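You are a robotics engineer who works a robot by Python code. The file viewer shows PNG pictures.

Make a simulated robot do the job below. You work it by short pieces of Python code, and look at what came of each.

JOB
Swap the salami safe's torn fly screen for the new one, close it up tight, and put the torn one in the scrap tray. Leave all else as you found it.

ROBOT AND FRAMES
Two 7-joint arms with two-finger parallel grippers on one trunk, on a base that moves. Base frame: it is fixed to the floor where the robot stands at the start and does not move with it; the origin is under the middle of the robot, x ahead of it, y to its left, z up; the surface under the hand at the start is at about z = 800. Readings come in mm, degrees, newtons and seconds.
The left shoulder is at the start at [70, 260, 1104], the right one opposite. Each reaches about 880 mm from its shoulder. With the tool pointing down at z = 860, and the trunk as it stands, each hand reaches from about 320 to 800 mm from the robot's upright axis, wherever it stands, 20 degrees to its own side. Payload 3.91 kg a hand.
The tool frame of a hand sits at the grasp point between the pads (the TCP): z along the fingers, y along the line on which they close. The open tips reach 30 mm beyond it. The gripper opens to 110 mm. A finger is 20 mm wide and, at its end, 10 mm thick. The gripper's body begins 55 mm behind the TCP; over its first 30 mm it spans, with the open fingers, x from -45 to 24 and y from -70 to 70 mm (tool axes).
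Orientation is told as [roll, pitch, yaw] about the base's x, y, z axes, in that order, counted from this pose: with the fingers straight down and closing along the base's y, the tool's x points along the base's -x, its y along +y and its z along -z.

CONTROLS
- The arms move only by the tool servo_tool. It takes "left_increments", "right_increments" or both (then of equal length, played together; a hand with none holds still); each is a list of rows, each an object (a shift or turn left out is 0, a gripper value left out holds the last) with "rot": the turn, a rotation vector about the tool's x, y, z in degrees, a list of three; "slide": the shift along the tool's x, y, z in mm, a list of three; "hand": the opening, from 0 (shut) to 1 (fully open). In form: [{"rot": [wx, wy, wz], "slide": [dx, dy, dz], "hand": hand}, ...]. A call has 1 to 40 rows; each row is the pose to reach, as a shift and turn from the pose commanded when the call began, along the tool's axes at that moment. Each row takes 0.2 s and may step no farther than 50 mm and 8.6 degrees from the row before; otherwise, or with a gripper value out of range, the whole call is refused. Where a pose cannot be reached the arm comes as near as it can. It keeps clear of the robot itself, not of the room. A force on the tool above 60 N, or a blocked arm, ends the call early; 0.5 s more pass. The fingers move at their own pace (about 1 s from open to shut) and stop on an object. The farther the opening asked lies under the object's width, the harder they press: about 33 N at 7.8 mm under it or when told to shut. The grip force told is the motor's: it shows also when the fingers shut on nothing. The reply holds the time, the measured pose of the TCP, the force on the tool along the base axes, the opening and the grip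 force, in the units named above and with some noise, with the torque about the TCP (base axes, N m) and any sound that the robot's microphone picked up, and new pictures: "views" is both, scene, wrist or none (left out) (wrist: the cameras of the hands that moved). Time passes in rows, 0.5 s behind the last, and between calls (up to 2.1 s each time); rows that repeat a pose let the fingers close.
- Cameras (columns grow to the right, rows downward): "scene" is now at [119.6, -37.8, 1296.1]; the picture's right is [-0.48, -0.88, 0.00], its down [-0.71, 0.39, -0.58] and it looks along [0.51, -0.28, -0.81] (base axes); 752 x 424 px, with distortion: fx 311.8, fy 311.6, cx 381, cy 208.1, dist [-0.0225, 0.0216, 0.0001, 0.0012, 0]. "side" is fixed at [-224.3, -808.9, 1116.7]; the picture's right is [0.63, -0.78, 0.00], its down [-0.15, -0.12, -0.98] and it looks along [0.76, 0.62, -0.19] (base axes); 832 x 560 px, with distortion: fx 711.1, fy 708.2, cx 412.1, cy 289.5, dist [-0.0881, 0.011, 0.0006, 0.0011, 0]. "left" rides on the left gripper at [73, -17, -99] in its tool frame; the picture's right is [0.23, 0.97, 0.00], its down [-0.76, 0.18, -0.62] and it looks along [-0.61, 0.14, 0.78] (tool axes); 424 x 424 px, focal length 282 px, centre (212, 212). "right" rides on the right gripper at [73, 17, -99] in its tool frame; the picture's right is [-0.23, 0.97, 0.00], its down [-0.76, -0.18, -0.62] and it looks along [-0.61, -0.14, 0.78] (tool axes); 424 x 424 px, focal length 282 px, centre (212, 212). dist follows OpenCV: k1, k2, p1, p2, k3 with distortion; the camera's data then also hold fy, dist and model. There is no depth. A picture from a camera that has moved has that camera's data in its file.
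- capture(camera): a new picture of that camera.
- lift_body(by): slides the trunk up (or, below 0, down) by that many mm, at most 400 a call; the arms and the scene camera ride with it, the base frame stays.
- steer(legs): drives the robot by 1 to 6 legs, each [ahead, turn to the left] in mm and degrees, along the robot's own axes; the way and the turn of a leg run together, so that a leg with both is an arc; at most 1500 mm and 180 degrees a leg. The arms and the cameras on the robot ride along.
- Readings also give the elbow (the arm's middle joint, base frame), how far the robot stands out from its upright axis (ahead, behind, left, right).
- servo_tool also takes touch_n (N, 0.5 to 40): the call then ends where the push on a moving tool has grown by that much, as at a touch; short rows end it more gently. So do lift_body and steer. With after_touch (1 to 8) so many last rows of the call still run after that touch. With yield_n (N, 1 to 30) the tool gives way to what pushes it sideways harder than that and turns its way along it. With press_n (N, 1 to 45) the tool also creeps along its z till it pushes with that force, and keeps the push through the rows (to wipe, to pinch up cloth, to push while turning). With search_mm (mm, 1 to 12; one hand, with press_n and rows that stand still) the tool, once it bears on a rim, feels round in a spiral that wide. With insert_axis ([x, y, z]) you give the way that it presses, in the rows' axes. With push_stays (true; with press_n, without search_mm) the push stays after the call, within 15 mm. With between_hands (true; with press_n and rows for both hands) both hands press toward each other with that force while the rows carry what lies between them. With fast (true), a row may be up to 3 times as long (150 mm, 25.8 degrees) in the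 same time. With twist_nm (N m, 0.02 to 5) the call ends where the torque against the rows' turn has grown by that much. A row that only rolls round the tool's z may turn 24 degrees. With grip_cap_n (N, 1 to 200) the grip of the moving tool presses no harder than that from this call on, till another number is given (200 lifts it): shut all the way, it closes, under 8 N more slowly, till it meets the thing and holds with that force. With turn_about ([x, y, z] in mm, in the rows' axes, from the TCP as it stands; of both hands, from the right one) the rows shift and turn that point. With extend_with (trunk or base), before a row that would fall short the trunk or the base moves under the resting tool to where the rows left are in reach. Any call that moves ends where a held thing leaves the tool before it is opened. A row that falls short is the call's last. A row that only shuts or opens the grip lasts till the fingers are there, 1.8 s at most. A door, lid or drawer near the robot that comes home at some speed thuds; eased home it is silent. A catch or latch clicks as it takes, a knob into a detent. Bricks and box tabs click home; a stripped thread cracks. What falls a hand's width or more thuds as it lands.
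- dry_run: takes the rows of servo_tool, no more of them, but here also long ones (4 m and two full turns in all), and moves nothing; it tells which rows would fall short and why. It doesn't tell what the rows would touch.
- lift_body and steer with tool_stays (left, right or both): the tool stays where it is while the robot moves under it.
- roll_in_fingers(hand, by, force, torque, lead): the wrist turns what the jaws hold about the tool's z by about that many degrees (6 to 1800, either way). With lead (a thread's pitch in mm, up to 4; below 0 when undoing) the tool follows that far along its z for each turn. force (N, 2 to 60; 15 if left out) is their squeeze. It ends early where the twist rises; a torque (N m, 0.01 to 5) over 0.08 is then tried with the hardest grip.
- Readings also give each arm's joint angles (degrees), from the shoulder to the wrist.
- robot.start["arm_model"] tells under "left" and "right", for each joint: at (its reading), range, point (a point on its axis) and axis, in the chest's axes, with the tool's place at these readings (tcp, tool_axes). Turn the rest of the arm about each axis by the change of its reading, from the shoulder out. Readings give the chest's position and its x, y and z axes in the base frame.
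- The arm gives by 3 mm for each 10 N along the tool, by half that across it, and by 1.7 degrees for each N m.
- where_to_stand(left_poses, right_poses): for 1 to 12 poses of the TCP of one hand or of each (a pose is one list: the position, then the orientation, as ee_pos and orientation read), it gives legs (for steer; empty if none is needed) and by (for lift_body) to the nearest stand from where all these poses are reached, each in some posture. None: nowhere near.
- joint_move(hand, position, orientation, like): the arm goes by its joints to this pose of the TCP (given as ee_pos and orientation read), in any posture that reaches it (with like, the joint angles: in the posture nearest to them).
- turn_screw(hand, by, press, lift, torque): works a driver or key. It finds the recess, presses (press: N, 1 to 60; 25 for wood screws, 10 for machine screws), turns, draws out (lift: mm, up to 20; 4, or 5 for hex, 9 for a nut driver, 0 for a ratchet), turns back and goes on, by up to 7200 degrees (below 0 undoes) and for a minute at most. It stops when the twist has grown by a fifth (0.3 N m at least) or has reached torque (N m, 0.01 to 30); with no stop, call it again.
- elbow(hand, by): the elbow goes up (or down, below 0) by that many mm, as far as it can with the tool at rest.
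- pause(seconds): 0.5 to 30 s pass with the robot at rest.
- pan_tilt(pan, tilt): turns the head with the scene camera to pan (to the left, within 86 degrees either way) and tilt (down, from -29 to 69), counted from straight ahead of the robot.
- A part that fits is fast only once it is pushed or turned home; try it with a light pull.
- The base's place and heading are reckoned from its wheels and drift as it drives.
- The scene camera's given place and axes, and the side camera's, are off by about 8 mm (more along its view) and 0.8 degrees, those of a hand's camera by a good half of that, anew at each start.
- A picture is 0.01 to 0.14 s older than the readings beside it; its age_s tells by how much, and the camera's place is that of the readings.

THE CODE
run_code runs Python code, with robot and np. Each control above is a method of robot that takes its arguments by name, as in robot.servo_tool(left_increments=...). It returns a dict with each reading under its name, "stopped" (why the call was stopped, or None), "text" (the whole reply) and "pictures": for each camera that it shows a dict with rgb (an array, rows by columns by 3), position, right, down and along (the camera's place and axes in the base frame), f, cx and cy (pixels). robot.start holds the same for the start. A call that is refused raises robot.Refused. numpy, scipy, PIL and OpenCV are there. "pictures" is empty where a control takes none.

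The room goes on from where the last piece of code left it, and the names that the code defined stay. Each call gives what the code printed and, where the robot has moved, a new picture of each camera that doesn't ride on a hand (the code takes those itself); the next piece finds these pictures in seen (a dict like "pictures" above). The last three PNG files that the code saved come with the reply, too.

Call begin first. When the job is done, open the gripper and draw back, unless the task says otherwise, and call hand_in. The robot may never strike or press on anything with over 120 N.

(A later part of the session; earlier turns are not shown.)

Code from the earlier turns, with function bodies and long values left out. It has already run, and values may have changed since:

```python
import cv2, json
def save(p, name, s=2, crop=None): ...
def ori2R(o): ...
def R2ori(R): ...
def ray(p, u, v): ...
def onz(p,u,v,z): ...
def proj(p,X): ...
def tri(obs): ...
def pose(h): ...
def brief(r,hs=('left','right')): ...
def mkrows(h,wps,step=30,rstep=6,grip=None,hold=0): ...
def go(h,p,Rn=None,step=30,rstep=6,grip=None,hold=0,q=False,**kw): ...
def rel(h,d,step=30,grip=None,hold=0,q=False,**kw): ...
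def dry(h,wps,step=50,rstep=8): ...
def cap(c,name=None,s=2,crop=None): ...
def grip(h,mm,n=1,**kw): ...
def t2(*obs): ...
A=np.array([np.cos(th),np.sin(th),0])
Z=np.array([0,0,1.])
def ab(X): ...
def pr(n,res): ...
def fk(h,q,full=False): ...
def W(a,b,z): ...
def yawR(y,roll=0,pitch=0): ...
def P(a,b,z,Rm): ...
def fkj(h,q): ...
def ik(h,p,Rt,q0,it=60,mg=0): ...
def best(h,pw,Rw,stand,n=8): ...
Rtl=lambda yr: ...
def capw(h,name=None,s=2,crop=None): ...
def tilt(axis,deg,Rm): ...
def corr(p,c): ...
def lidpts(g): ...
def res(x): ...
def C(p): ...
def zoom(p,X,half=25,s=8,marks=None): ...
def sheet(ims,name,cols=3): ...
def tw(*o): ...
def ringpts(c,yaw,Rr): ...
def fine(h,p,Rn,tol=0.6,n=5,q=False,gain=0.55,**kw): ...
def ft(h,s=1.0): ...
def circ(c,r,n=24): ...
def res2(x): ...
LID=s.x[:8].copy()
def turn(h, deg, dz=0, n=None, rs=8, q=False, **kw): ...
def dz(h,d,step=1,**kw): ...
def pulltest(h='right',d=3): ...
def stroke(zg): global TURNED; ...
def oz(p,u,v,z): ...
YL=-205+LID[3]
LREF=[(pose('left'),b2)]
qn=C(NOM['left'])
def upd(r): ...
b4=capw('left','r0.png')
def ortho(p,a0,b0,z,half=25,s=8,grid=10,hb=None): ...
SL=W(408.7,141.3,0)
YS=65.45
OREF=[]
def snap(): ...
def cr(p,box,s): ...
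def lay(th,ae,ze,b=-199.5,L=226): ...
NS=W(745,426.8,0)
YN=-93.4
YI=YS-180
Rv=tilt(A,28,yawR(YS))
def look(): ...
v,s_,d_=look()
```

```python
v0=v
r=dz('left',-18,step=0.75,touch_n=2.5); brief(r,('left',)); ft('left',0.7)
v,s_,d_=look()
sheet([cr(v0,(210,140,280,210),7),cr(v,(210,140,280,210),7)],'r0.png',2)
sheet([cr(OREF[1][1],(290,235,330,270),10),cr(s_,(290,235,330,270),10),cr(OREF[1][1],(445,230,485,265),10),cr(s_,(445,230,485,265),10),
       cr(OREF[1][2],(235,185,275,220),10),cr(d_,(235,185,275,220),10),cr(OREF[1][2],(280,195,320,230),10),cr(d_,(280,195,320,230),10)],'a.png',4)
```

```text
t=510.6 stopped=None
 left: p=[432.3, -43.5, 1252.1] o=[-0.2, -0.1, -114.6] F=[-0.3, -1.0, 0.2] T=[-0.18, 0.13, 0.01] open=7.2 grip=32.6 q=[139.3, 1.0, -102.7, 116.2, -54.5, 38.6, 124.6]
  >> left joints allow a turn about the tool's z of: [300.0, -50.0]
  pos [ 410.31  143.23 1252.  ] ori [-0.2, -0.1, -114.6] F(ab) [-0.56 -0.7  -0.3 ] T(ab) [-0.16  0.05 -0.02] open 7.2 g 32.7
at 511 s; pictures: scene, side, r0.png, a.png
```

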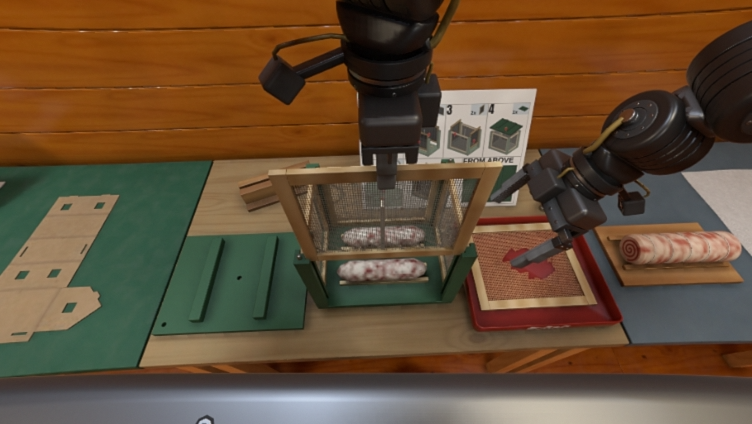

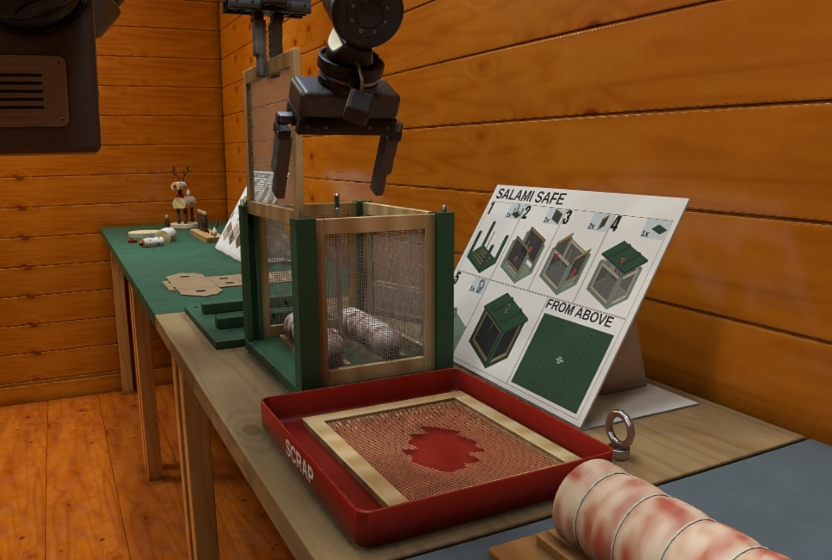

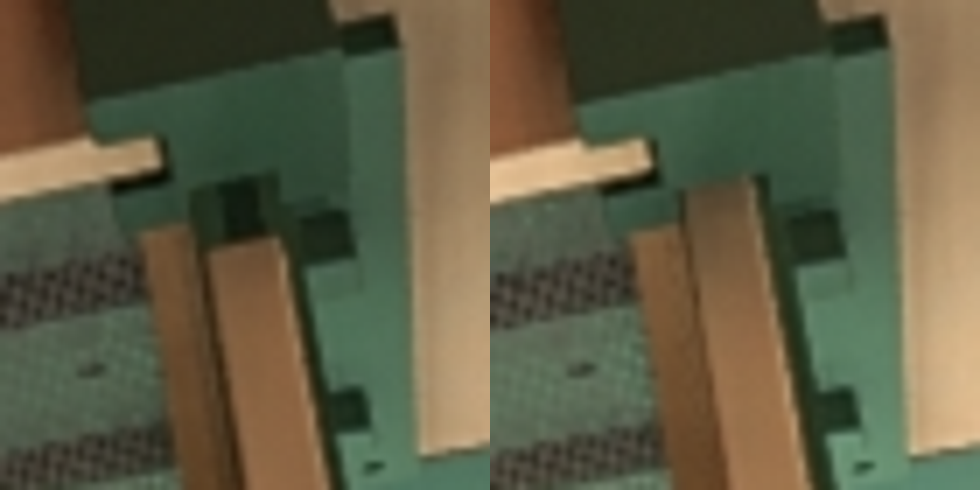

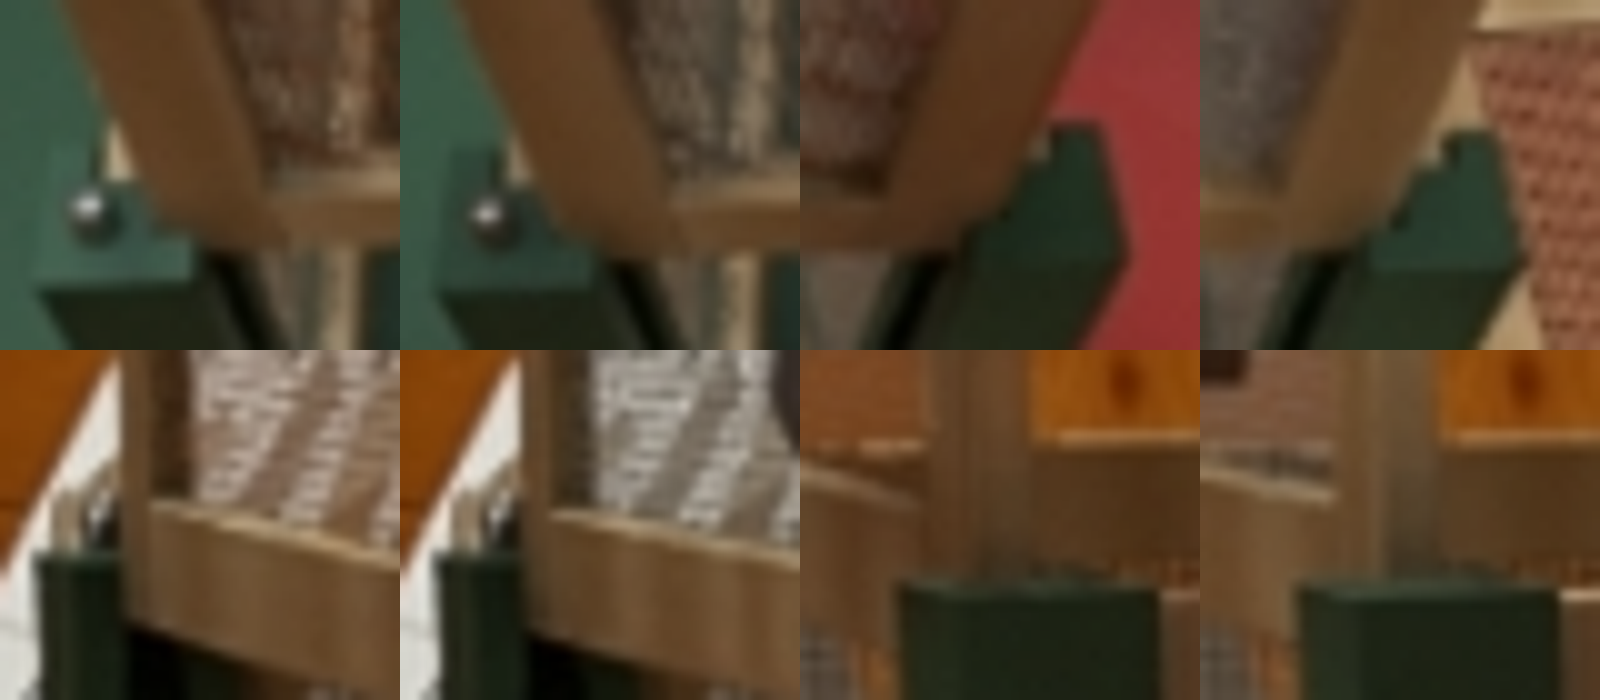

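```python
go('right',W(440,-170,1180),yawR(YS),step=15,rstep=4,q=True)
for z in (1220,1170,1110,1060):
    r=go('left',SL+Z*z,yawR(YI),step=5,touch_n=7,q=True); ft('left',0.5)
    if r['stopped']: break
if not r['stopped']:
    r=dz('left',-18,step=1,touch_n=5); brief(r,('left',)); ft('left',0.5)
d=cap('side','s.png',4,(220,140,480,400))
```

```text
pos [ 408.38  141.22 1219.9 ] ori [0.0, 0.5, -114.6] F(ab) [-0.43  0.46 -1.1 ] T(ab) [-0.07 -0.02  0.  ] open 7.2 g 33.1
  pos [ 407.73  140.25 1170.7 ] ori [0.0, 0.0, -114.5] F(ab) [-0.52  0.64 -1.2 ] T(ab) [ 0.1  -0.01  0.03] open 7.2 g 32.6
  pos [ 409.29  141.87 1110.  ] ori [0.0, 0.0, -114.6] F(ab) [-0.39  0.59 -0.6 ] T(ab) [ 0.08  0.02 -0.03] open 7.2 g 33.1
  pos [ 407.83  140.74 1060.1 ] ori [0.0, -0.1, -114.5] F(ab) [0.76 3.33 0.5 ] T(ab) [0.05 0.   0.  ] open 7.2 g 33.1
t=529.8 stopped=stopped in row 16 (left hand): the force on the tool changed by as much as was asked; the commanded pose now lies on the row's line, as far along as the tool got
 left: p=[430.5, -45.7, 1046.1] o=[0.0, -0.1, -114.5] F=[-0.3, 2.0, 1.0] T=[-0.15, 0.15, -0.03] open=7.2 grip=33.0 q=[116.1, -9.2, -117.4, 120.1, -50.5, 7.9, 128.2]
  >> left joints allow a turn about the tool's z of: [300.0, -40.0] | stopped in row 16 (left hand): the force on the tool changed by as much as was asked; the commanded pose now lies on the row's line, as far along as the tool got
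  pos [ 409.52  140.43 1046.1 ] ori [0.0, -0.1, -114.5] F(ab) [-0.13  3.36  1.6 ] T(ab) [-0.    0.05 -0.01] open 7.2 g 32.6
at 530 s; pictures: scene, side, s.png
```

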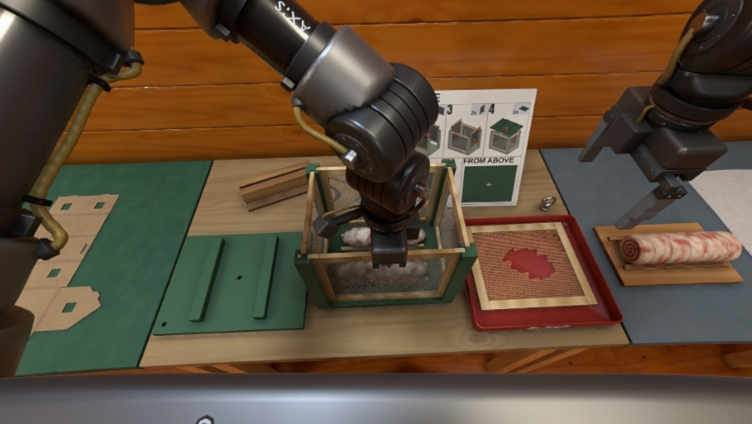

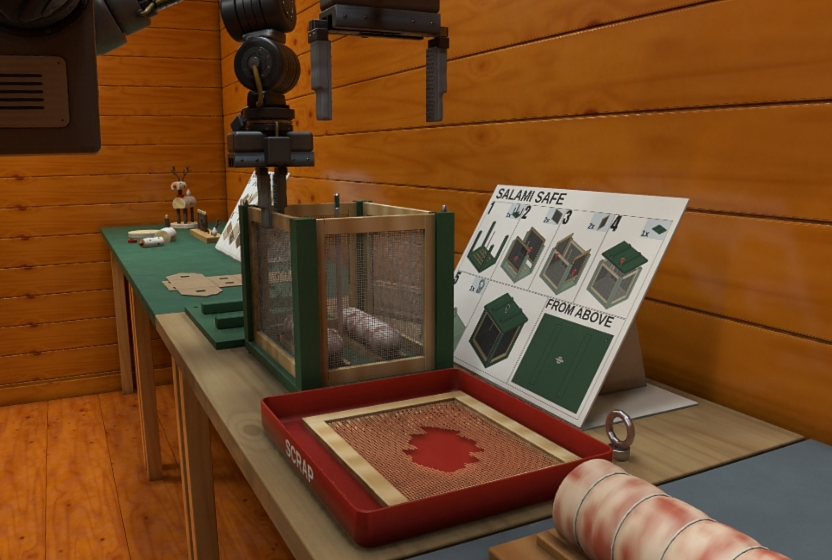

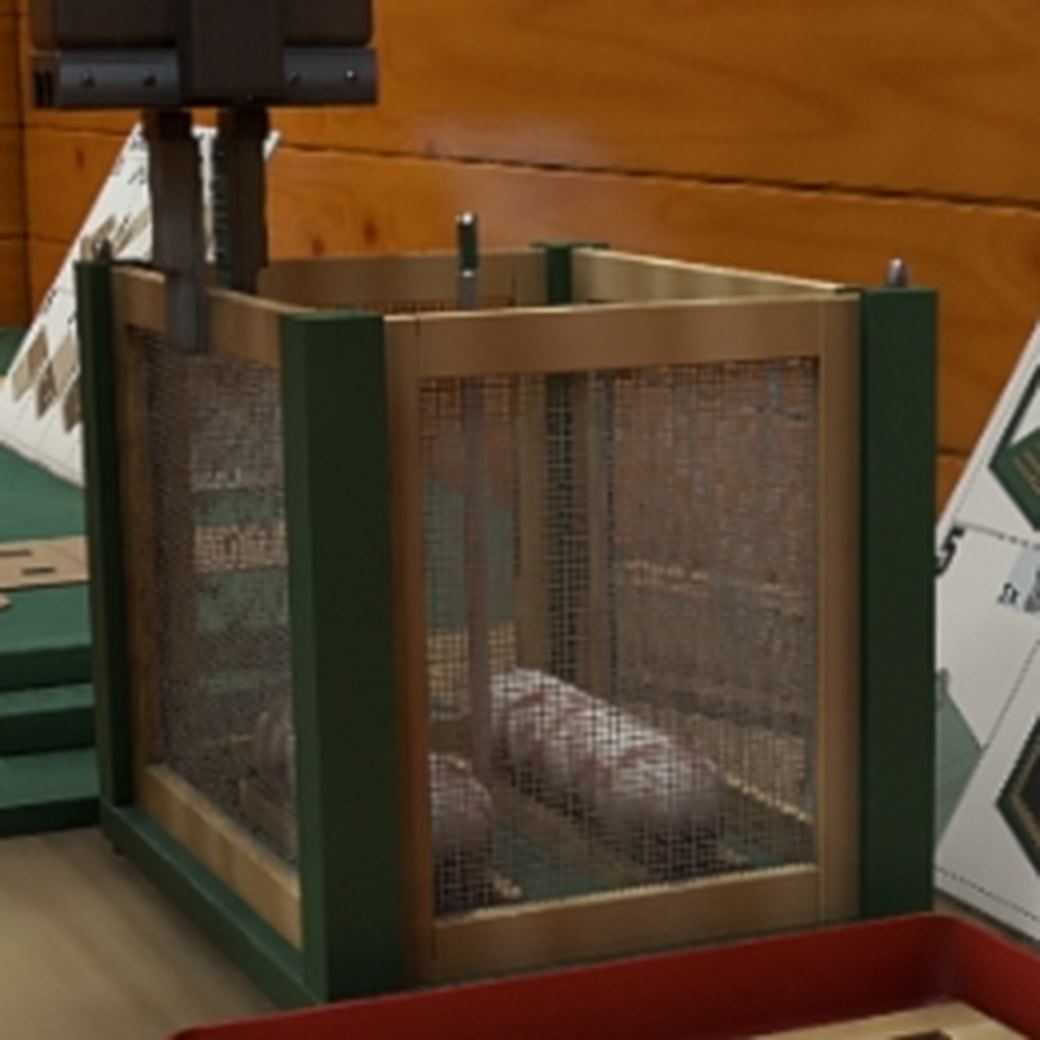

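```python
upd(robot.servo_tool(left_increments=[{'hand':x/110} for x in (6,10,16,26,36)]))
dz('left',70,step=8)
go('left',W(480,170,1220),yawR(-160),q=True,grip=1.0)
go('left',W(590,160,1240),yawR(YL),q=True); ft('left',0.5); w1=capw('left','r0.png')
go('left',W(500,270,1250),yawR(-115),q=True); ft('left',0.5); w2=capw('left','r1.png')
go('left',W(520,250,1250),yawR(YL),q=True)
G=lidpts(LID)
sheet([ortho(w,*ab(G['hFL'])[:2],1040) for w in (w1,w2)]+[ortho(w1,505.4,141.9,1062)]+[ortho(w,*ab(G['hBR'])[:2],1040) for w in (w1,w2)]+[ortho(w2,505.4,141.9,1062)],'z.png')
print(ab(G['hFL']),ab(G['hBR']))
```

```text
pos [ 589.56  160.61 1240.1 ] ori [0.1, 0.3, 155.8] F(ab) [-0.36 -0.17  0.8 ] T(ab) [-0.01 -0.02  0.06] open 110.3 g 0.0
  pos [ 499.85  271.59 1249.9 ] ori [0.0, -0.3, -115.1] F(ab) [-0.07  0.63  0.6 ] T(ab) [ 0.02 -0.   -0.01] open 110.3 g 0.0
[ 405.02  279.87 1053.68] [ 605.81    3.97 1053.68]
at 546 s; pictures: scene, side, r0.png, r1.png, z.png
```

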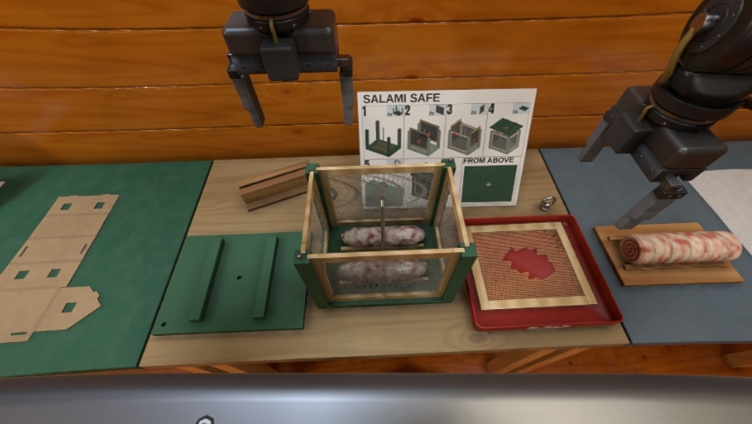

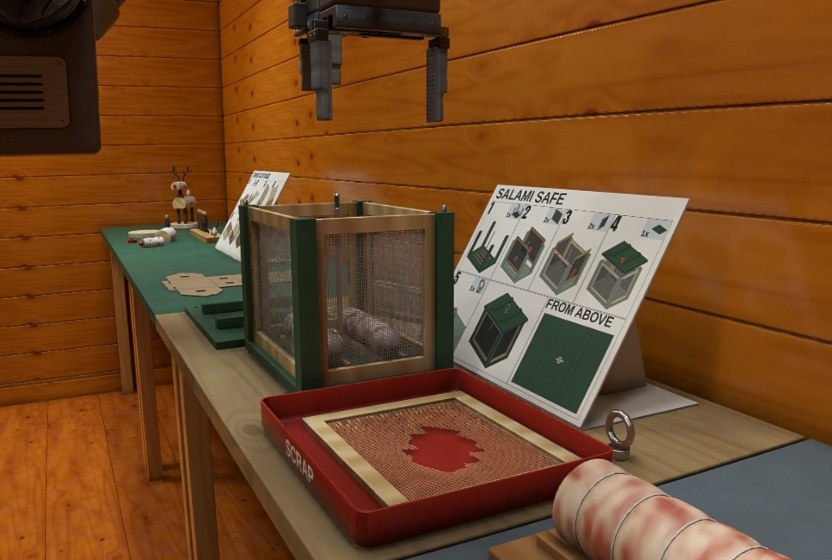

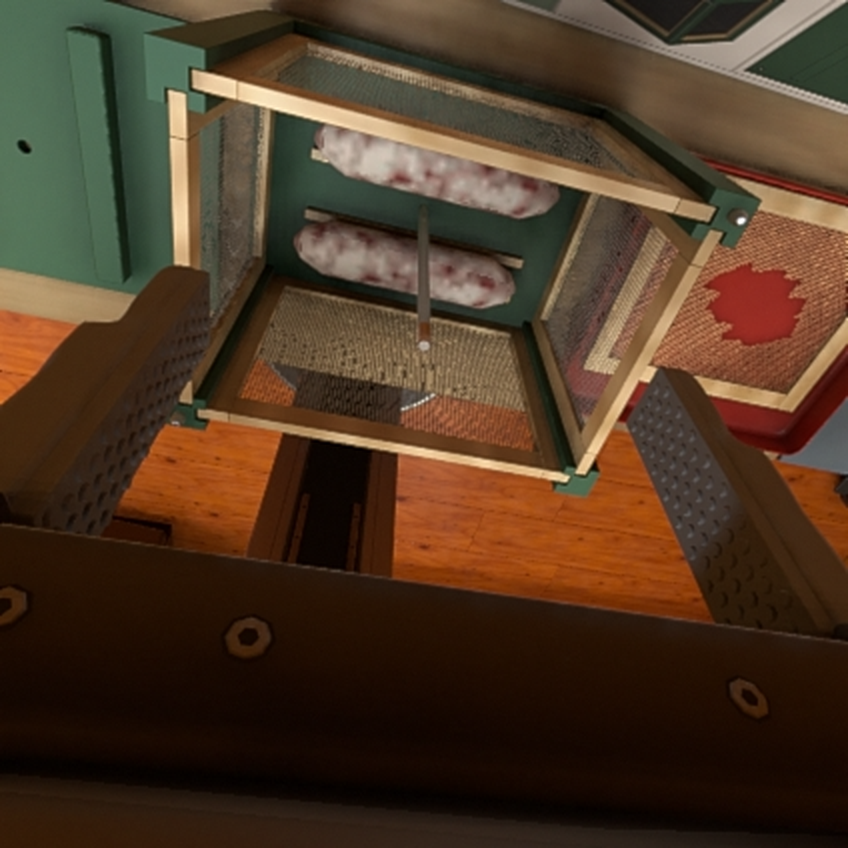

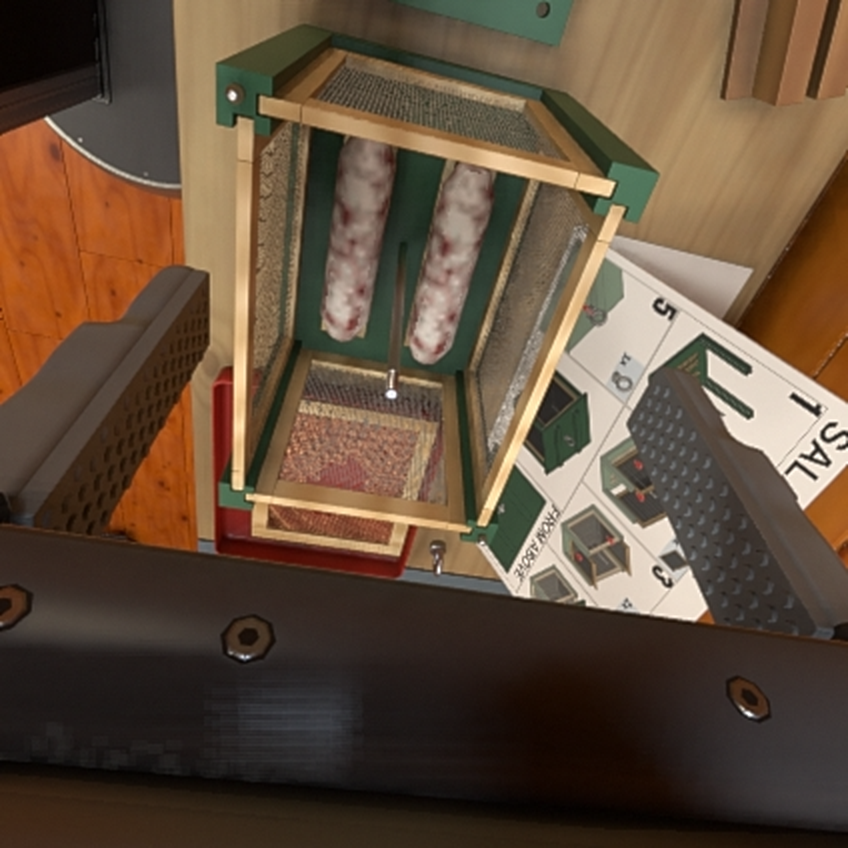

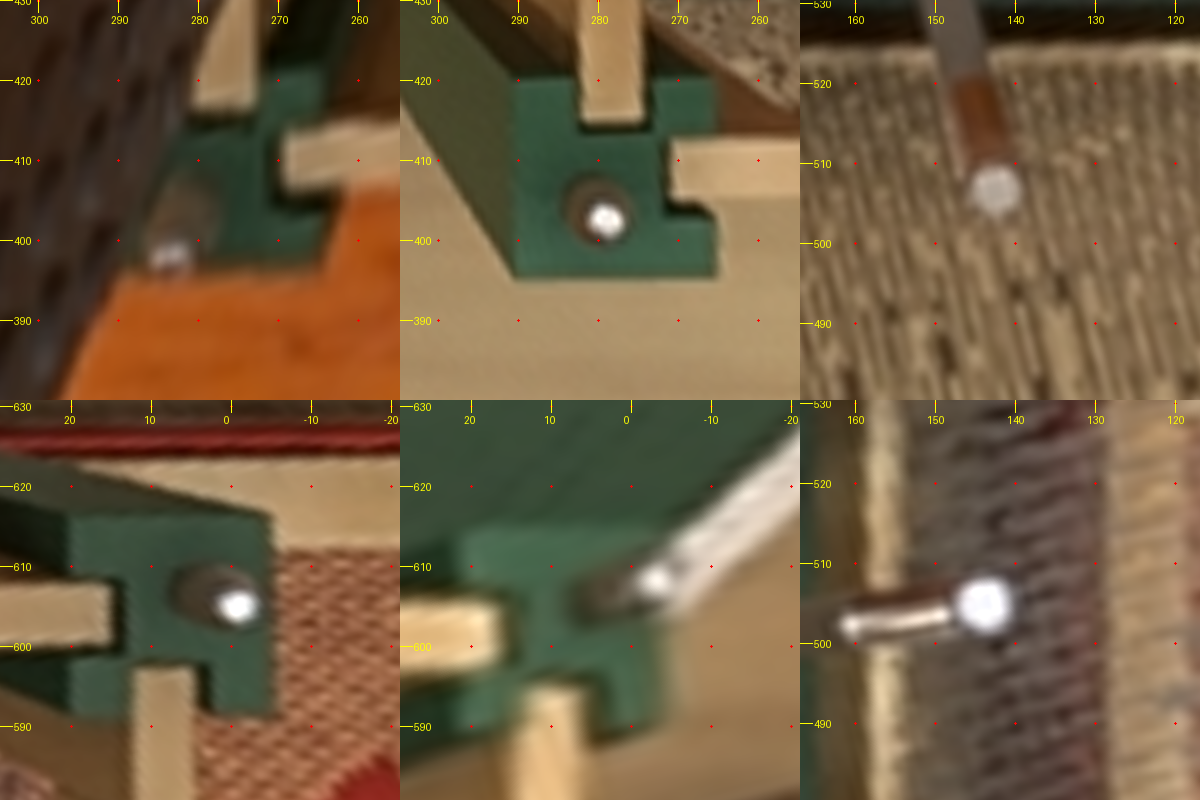

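```python
def hole(p,guess=None,win=22):
    # centroid of the dark centre hole in the left wrist picture
    g=p['rgb'].astype(float)[...,1]; u0,v0=guess
    sub=g[int(v0)-win:int(v0)+win,int(u0)-win:int(u0)+win]
    bg=np.median(sub); m=(sub<bg*0.62).astype(np.uint8)
    n,lab,st,ce=cv2.connectedComponentsWithStats(m)
    if n<2: return None
    k=1+np.argmax(st[1:,4]); return ce[k]+[int(u0)-win+.5,int(v0)-win+.5],st[k,4]
HREF=hole(LREF[-1][1],(339,200)); print(HREF, onz(qn,*HREF[0],30))
hp=hole(b4,(331,181)); X=onz(C(b4),*hp[0],813); print(hp,ab(X))
PK=X.copy(); PK[2]=0; PK=PK+W(-0.66,66.3,0); print(ab(PK))
go('left',W(480,520,1200),yawR(YL),q=True,grip=50/110)
go('left',PK+Z*900,yawR(YL),q=True)
fine('left',PK+Z*880,yawR(YL))
b5=capw('left','r0.png')
```

```text
(array([339.34, 200.3 ]), np.int32(259)) [ 0.98 64.97 30.  ]
(array([331.05, 181.81]), np.int32(240)) [471.26 481.65 813.  ]
[470.6  547.95   0.  ]
t=553.9 stopped=None
 left: p=[658.2, 296.8, 878.5] o=[0.0, -0.3, 155.9] F=[0.5, -0.5, 0.0] T=[-0.03, 0.01, -0.02] open=50.1 grip=0.1 q=[88.1, 56.9, -124.6, 112.5, -56.3, -13.8, -35.4]
  >> left joints allow a turn about the tool's z of: [140.0, -210.0]
  ab [471.1  547.16 878.5 ]
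at 554 s; pictures: scene, side, r0.png
```

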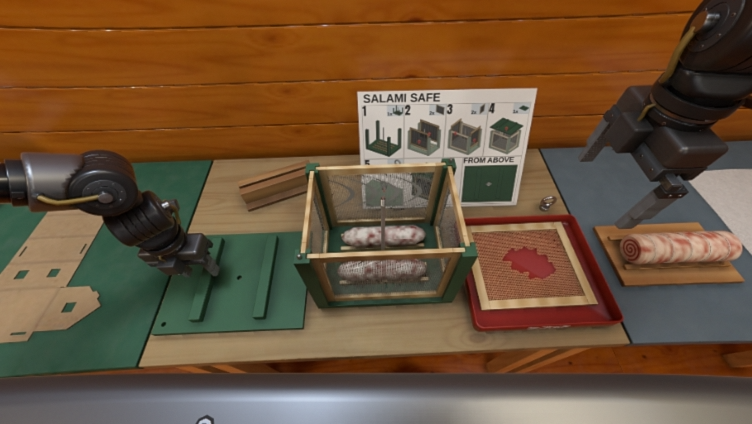

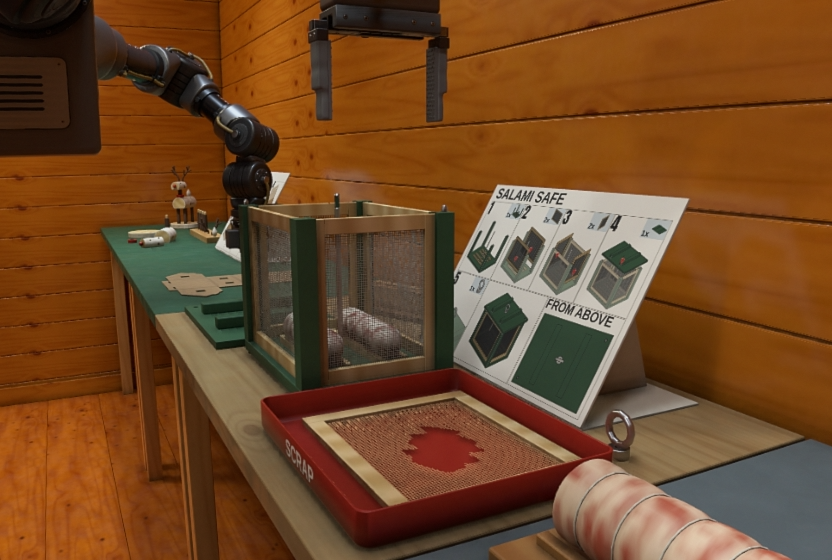

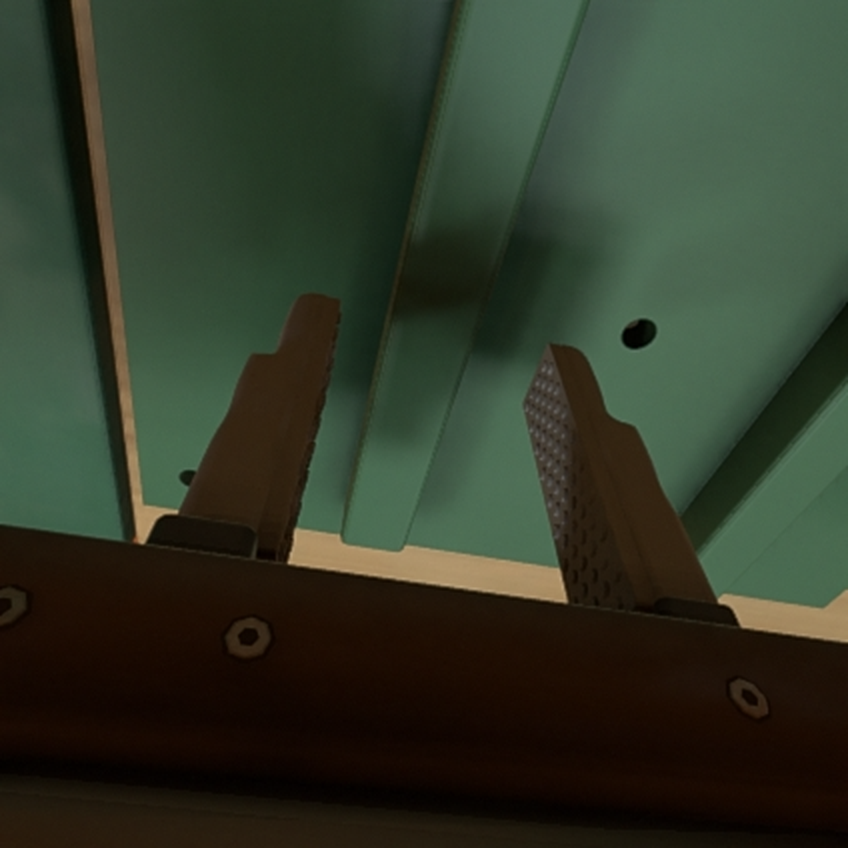

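```python
go('left',PK+Z*855,yawR(YL),step=5,touch_n=4,q=True)
fine('left',PK+Z*853,yawR(YL),touch_n=4)
r=dz('left',-14,step=1,touch_n=2.5); brief(r,('left',))
upd(robot.servo_tool(left_increments=[{'hand':30/110}])); upd(robot.servo_tool(left_increments=[{'hand':0}])); ft('left')
def inhand(show=None):
    p=capw('left',show); hp=hole(p,(337,196))
    print('   hole px',hp[0],hp[1],'tool@30',onz(qn,*hp[0],30)); return hp[0],p
H0,b6=inhand()
dz('left',12,step=1.5); ft('left',0.7)
H1,b7=inhand('r0.png')
```

```text
t=558.2 stopped=None
 left: p=[657.7, 297.9, 853.2] o=[0.1, 0.0, 155.3] F=[0.3, -0.1, 0.9] T=[0.04, 0.0, -0.02] open=50.1 grip=0.1 q=[83.8, 55.9, -124.6, 109.3, -52.6, -15.6, -38.3]
  >> left joints allow a turn about the tool's z of: [130.0, -210.0]
  ab [470.18 547.95 853.2 ]
t=561.0 stopped=stopped in row 11 (left hand): the force on the tool changed by as much as was asked; the commanded pose now lies on the row's line, as far along as the tool got
 left: p=[657.7, 297.0, 844.1] o=[0.0, 0.1, 155.3] F=[0.6, -0.5, 0.0] T=[0.0, -0.01, 0.01] open=50.1 grip=0.0 q=[82.5, 55.3, -124.5, 108.2, -51.6, -16.0, -38.9]
  >> left joints allow a turn about the tool's z of: [130.0, -210.0] | stopped in row 11 (left hand): the force on the tool changed by as much as was asked; the commanded pose now lies on the row's line, as far along as the tool got
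  pos [470.3  547.23 844.2 ] ori [0.0, 0.1, 155.4] F(ab) [2.16 0.57 1.4 ] T(ab) [-0.   -0.02  0.05] open 24.8 g 33.1
   hole px [340.7  200.87] 264 tool@30 [ 0.8  65.86 30.  ]
  pos [471.52 549.34 853.6 ] ori [-0.2, 0.0, 155.9] F(ab) [-0.6   0.82 -5.9 ] T(ab) [ 0.38 -0.02 -0.03] open 24.8 g 33.1
   hole px [340.51 200.72] 266 tool@30 [ 0.87 65.71 30.  ]
at 566 s; pictures: scene, side, r0.png
```

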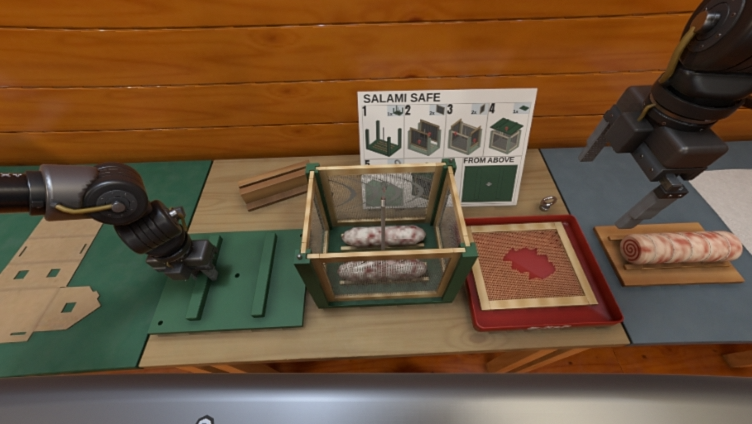

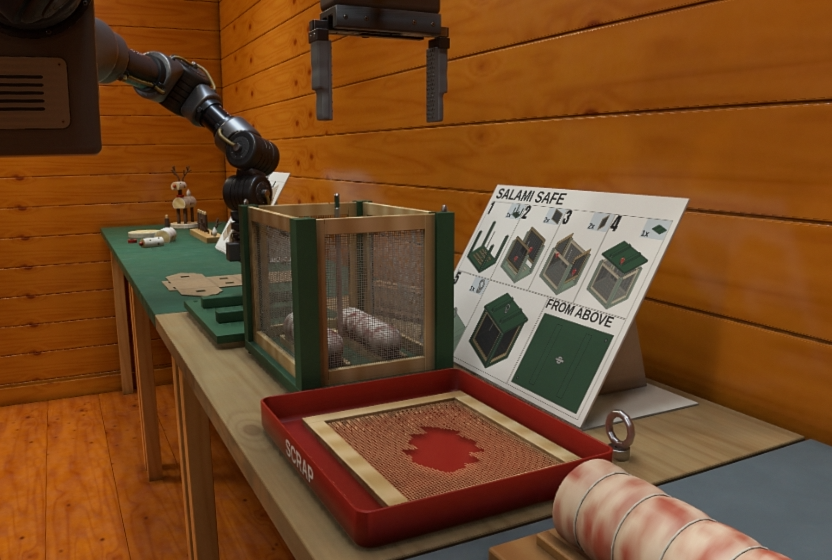

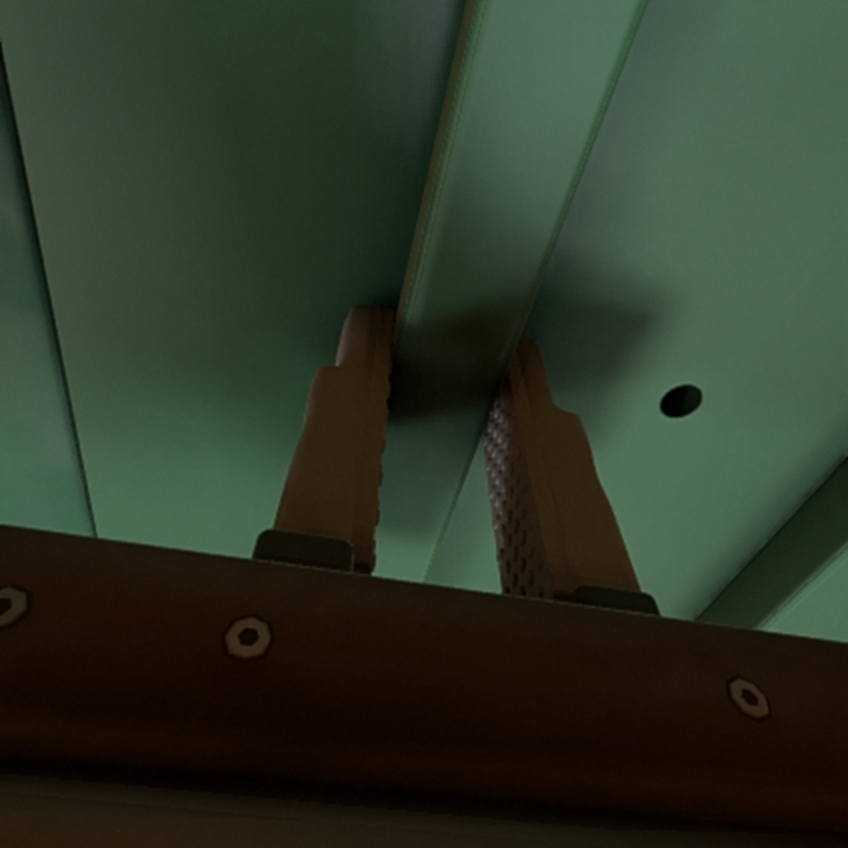

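```python
def carry(targets,step=3):
    for t in targets:
        r=go('left',t,yawR(YL),step=step,q=True)
        print(ab(pose('left')[0]),r['left_ft_force'],r['left_opening'],r['chest position'][2],end='')
        H,p=inhand()
        if np.linalg.norm(H-H1)>1.5 or r['stopped']: print('SLIP/STOP'); return False
    return True
ok=carry([PK+Z*z for z in (880,910,940,970,1000,1030,1060,1090,1120)])
```

```text
[469.56 546.66 882.2 ] [-0.2, -0.4, -5.8] 24.8 1303.5   hole px [340.48 200.73] 264 tool@30 [ 0.86 65.7  30.  ]
[470.78 548.56 910.2 ] [-1.1, -0.6, -4.7] 24.8 1303.5   hole px [340.41 200.77] 264 tool@30 [ 0.83 65.67 30.  ]
[470.78 545.47 938.7 ] [0.1, -0.2, -5.4] 24.8 1308.4   hole px [340.41 200.75] 264 tool@30 [ 0.84 65.67 30.  ]
[471.05 548.68 970.6 ] [-0.2, -0.4, -5.7] 24.8 1308.4   hole px [340.39 200.75] 263 tool@30 [ 0.84 65.66 30.  ]
[ 469.58  548.77 1000.5 ] [-0.3, 0.0, -5.3] 24.8 1308.4   hole px [340.38 200.71] 265 tool@30 [ 0.86 65.64 30.  ]
[ 471.4  548.4 1028.5] [-1.3, 1.1, -6.6] 24.8 1307.6   hole px [340.36 200.74] 264 tool@30 [ 0.84 65.64 30.  ]
[ 469.79  546.88 1061.8 ] [0.0, -1.1, -6.1] 24.8 1312.0   hole px [340.38 200.68] 266 tool@30 [ 0.88 65.63 30.  ]
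[ 471.33  547.38 1089.4 ] [-0.2, 0.0, -5.5] 24.8 1318.5   hole px [340.38 200.68] 266 tool@30 [ 0.88 65.63 30.  ]
[ 469.07  548.2  1121.7 ] [0.0, 0.0, -5.9] 24.8 1324.9   hole px [340.42 200.66] 265 tool@30 [ 0.89 65.64 30.  ]
at 588 s; pictures: scene, side
```

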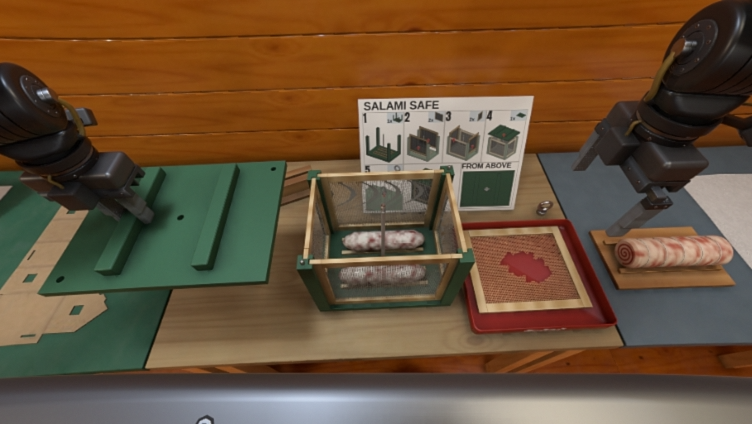

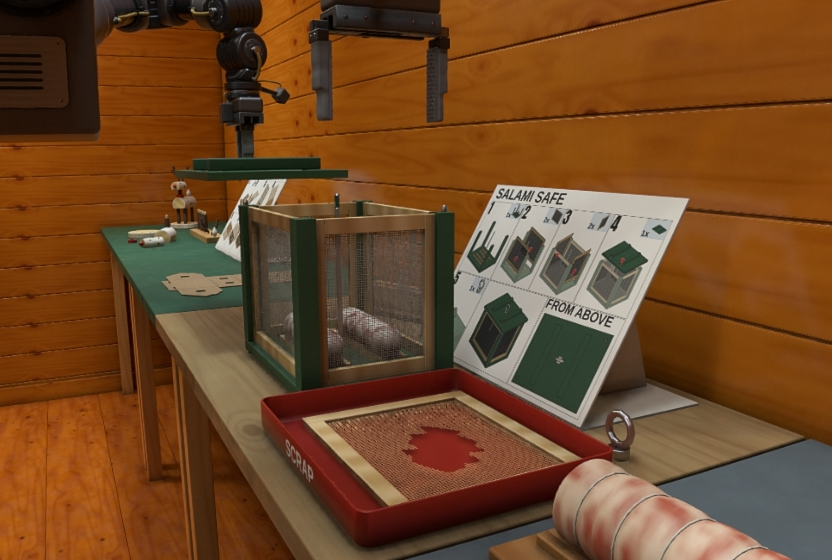

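```python
ROD=W(505.5,142.0,0)
LT=ROD-yawR(YL)@np.array([0.9,65.65,0]); print(ab(LT))
p0=pose('left')[0]; p1=LT+Z*1124
ok=carry([p0+(p1-p0)*k/7 for k in range(1,8)],step=5)
if ok:
    go('left',LT+Z*1112,yawR(YL),step=2,touch_n=3,q=True)
    fine('left',LT+Z*1112,yawR(YL))
    H,p=inhand('r0.png')
    d=cap('side','s.png',4,(220,140,480,260))
```

```text
[503.95 207.64   0.  ]
[ 474.35  500.68 1121.7 ] [-0.2, 0.6, -5.2] 24.8 1324.9   hole px [340.39 200.61] 265 tool@30 [ 0.92 65.62 30.  ]
[ 480.01  450.91 1121.4 ] [-0.2, -0.2, -4.5] 24.8 1329.1   hole px [340.24 200.55] 259 tool@30 [ 0.94 65.52 30.  ]
[ 484.11  401.18 1121.1 ] [-0.1, 0.8, -5.9] 24.8 1329.4   hole px [340.15 200.57] 254 tool@30 [ 0.92 65.48 30.  ]
[ 487.95  354.86 1124.6 ] [-0.6, 0.5, -5.5] 24.8 1332.2   hole px [340.12 200.54] 252 tool@30 [ 0.93 65.45 30.  ]
[ 494.55  303.32 1124.7 ] [0.8, 0.6, -5.5] 24.8 1332.3   hole px [340.16 200.62] 261 tool@30 [ 0.89 65.5  30.  ]
[ 499.53  256.66 1123.1 ] [0.0, 0.3, -6.0] 24.8 1329.5   hole px [340.21 200.66] 263 tool@30 [ 0.87 65.54 30.  ]
[ 503.66  207.83 1123.1 ] [0.1, -0.2, -5.9] 24.8 1329.5   hole px [340.27 200.64] 265 tool@30 [ 0.89 65.56 30.  ]
t=610.8 stopped=None
 left: p=[546.5, -25.1, 1111.3] o=[0.1, 0.0, 155.4] F=[0.1, -0.2, -5.0] T=[0.32, -0.13, -0.04] open=24.8 grip=33.0 q=[111.6, 8.2, -110.2, 112.3, -66.2, 13.5, 15.6]
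  >> left joints allow a turn about the tool's z of: [190.0, -160.0]
  ab [ 505.9   208.21 1111.3 ]
   hole px [340.24 200.62] 264 tool@30 [ 0.9  65.54 30.  ]
at 611 s; pictures: scene, side, r0.png, s.png
```

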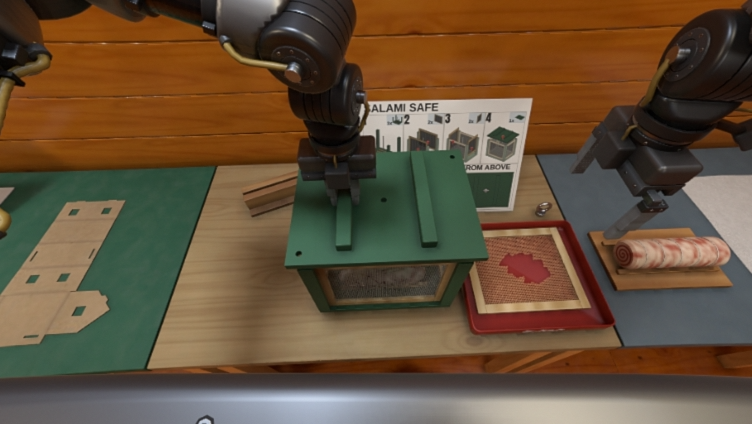

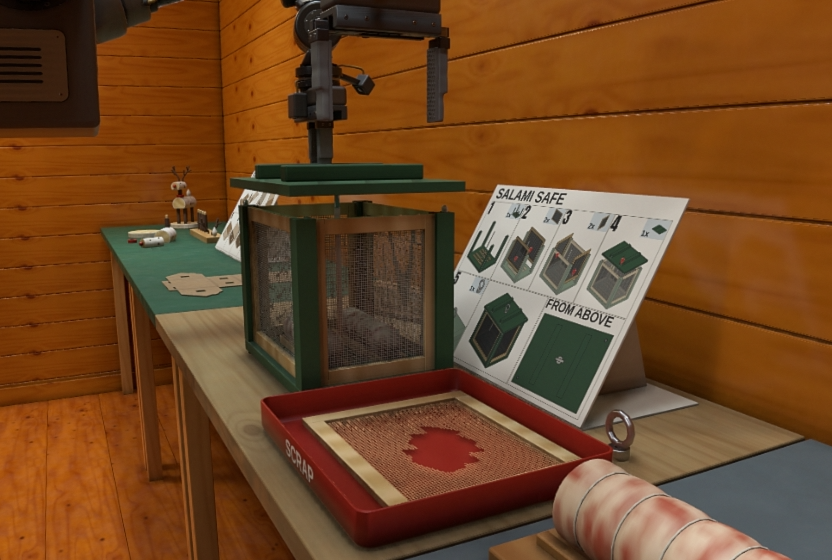

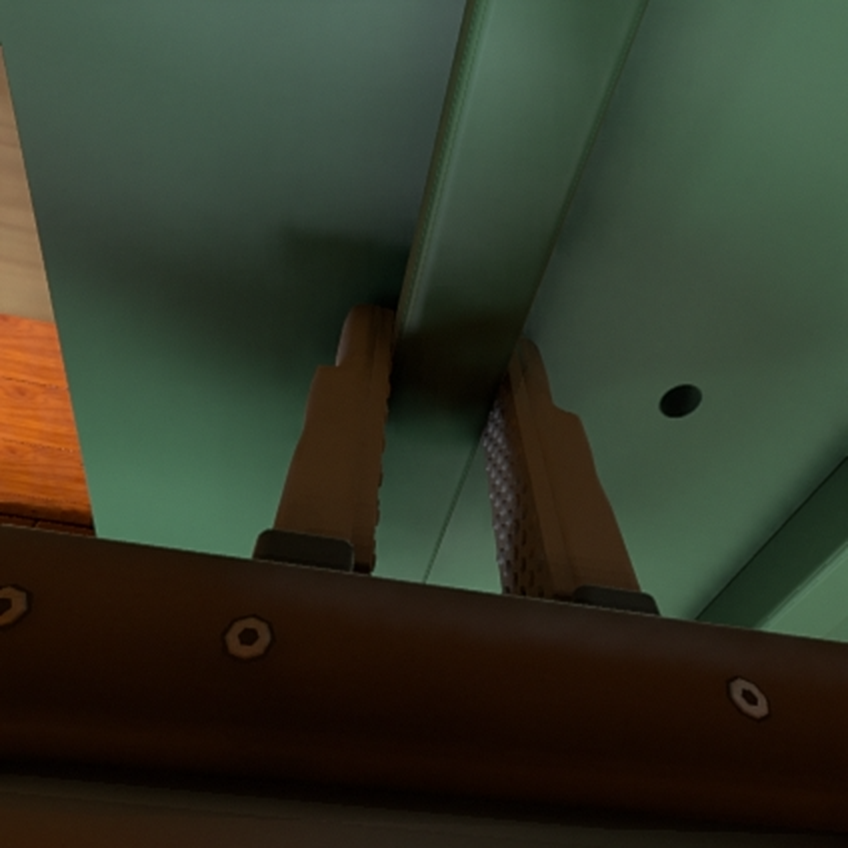

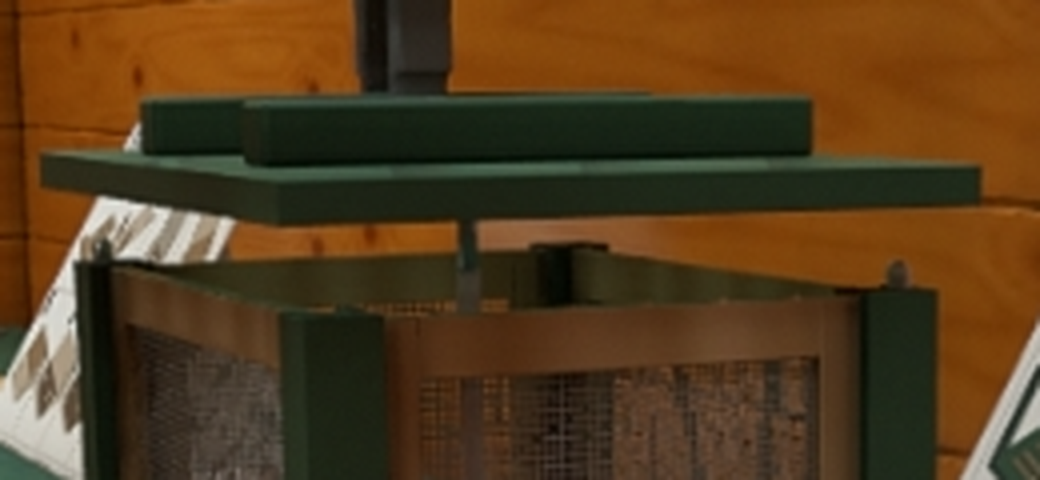

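```python
LT=LT+W(0.5,0.2,0)
fine('left',LT+Z*1110,yawR(YL),tol=0.9,n=6,gain=0.5)
r=dz('left',-14,step=0.75,touch_n=3); brief(r,('left',)); ft('left',0.7)
p=capw('left','r0.png')
d=cap('side','s.png',4,(220,140,480,260))
```

```text
t=612.5 stopped=None
 left: p=[545.6, -24.7, 1110.2] o=[-0.1, 0.0, 155.8] F=[0.4, 0.6, -5.7] T=[0.31, -0.12, 0.0] open=24.8 grip=33.1 q=[111.3, 7.9, -110.3, 112.2, -66.4, 13.3, 16.1]
  >> left joints allow a turn about the tool's z of: [190.0, -160.0]
  ab [ 504.92  208.19 1110.2 ]
t=616.6 stopped=None
 left: p=[545.3, -23.7, 1096.2] o=[-0.1, 0.0, 155.8] F=[0.2, -0.4, -4.8] T=[0.35, -0.13, 0.04] open=24.8 grip=32.9 q=[109.8, 7.7, -111.0, 112.1, -66.0, 11.7, 15.9]
  >> left joints allow a turn about the tool's z of: [190.0, -160.0]
  pos [ 504.32  209.02 1096.4 ] ori [-0.1, 0.0, 155.8] F(ab) [ 0.3  -0.63 -5.8 ] T(ab) [ 0.36 -0.02 -0.03] open 24.8 g 32.9
at 617 s; pictures: scene, side, r0.png, s.png
```

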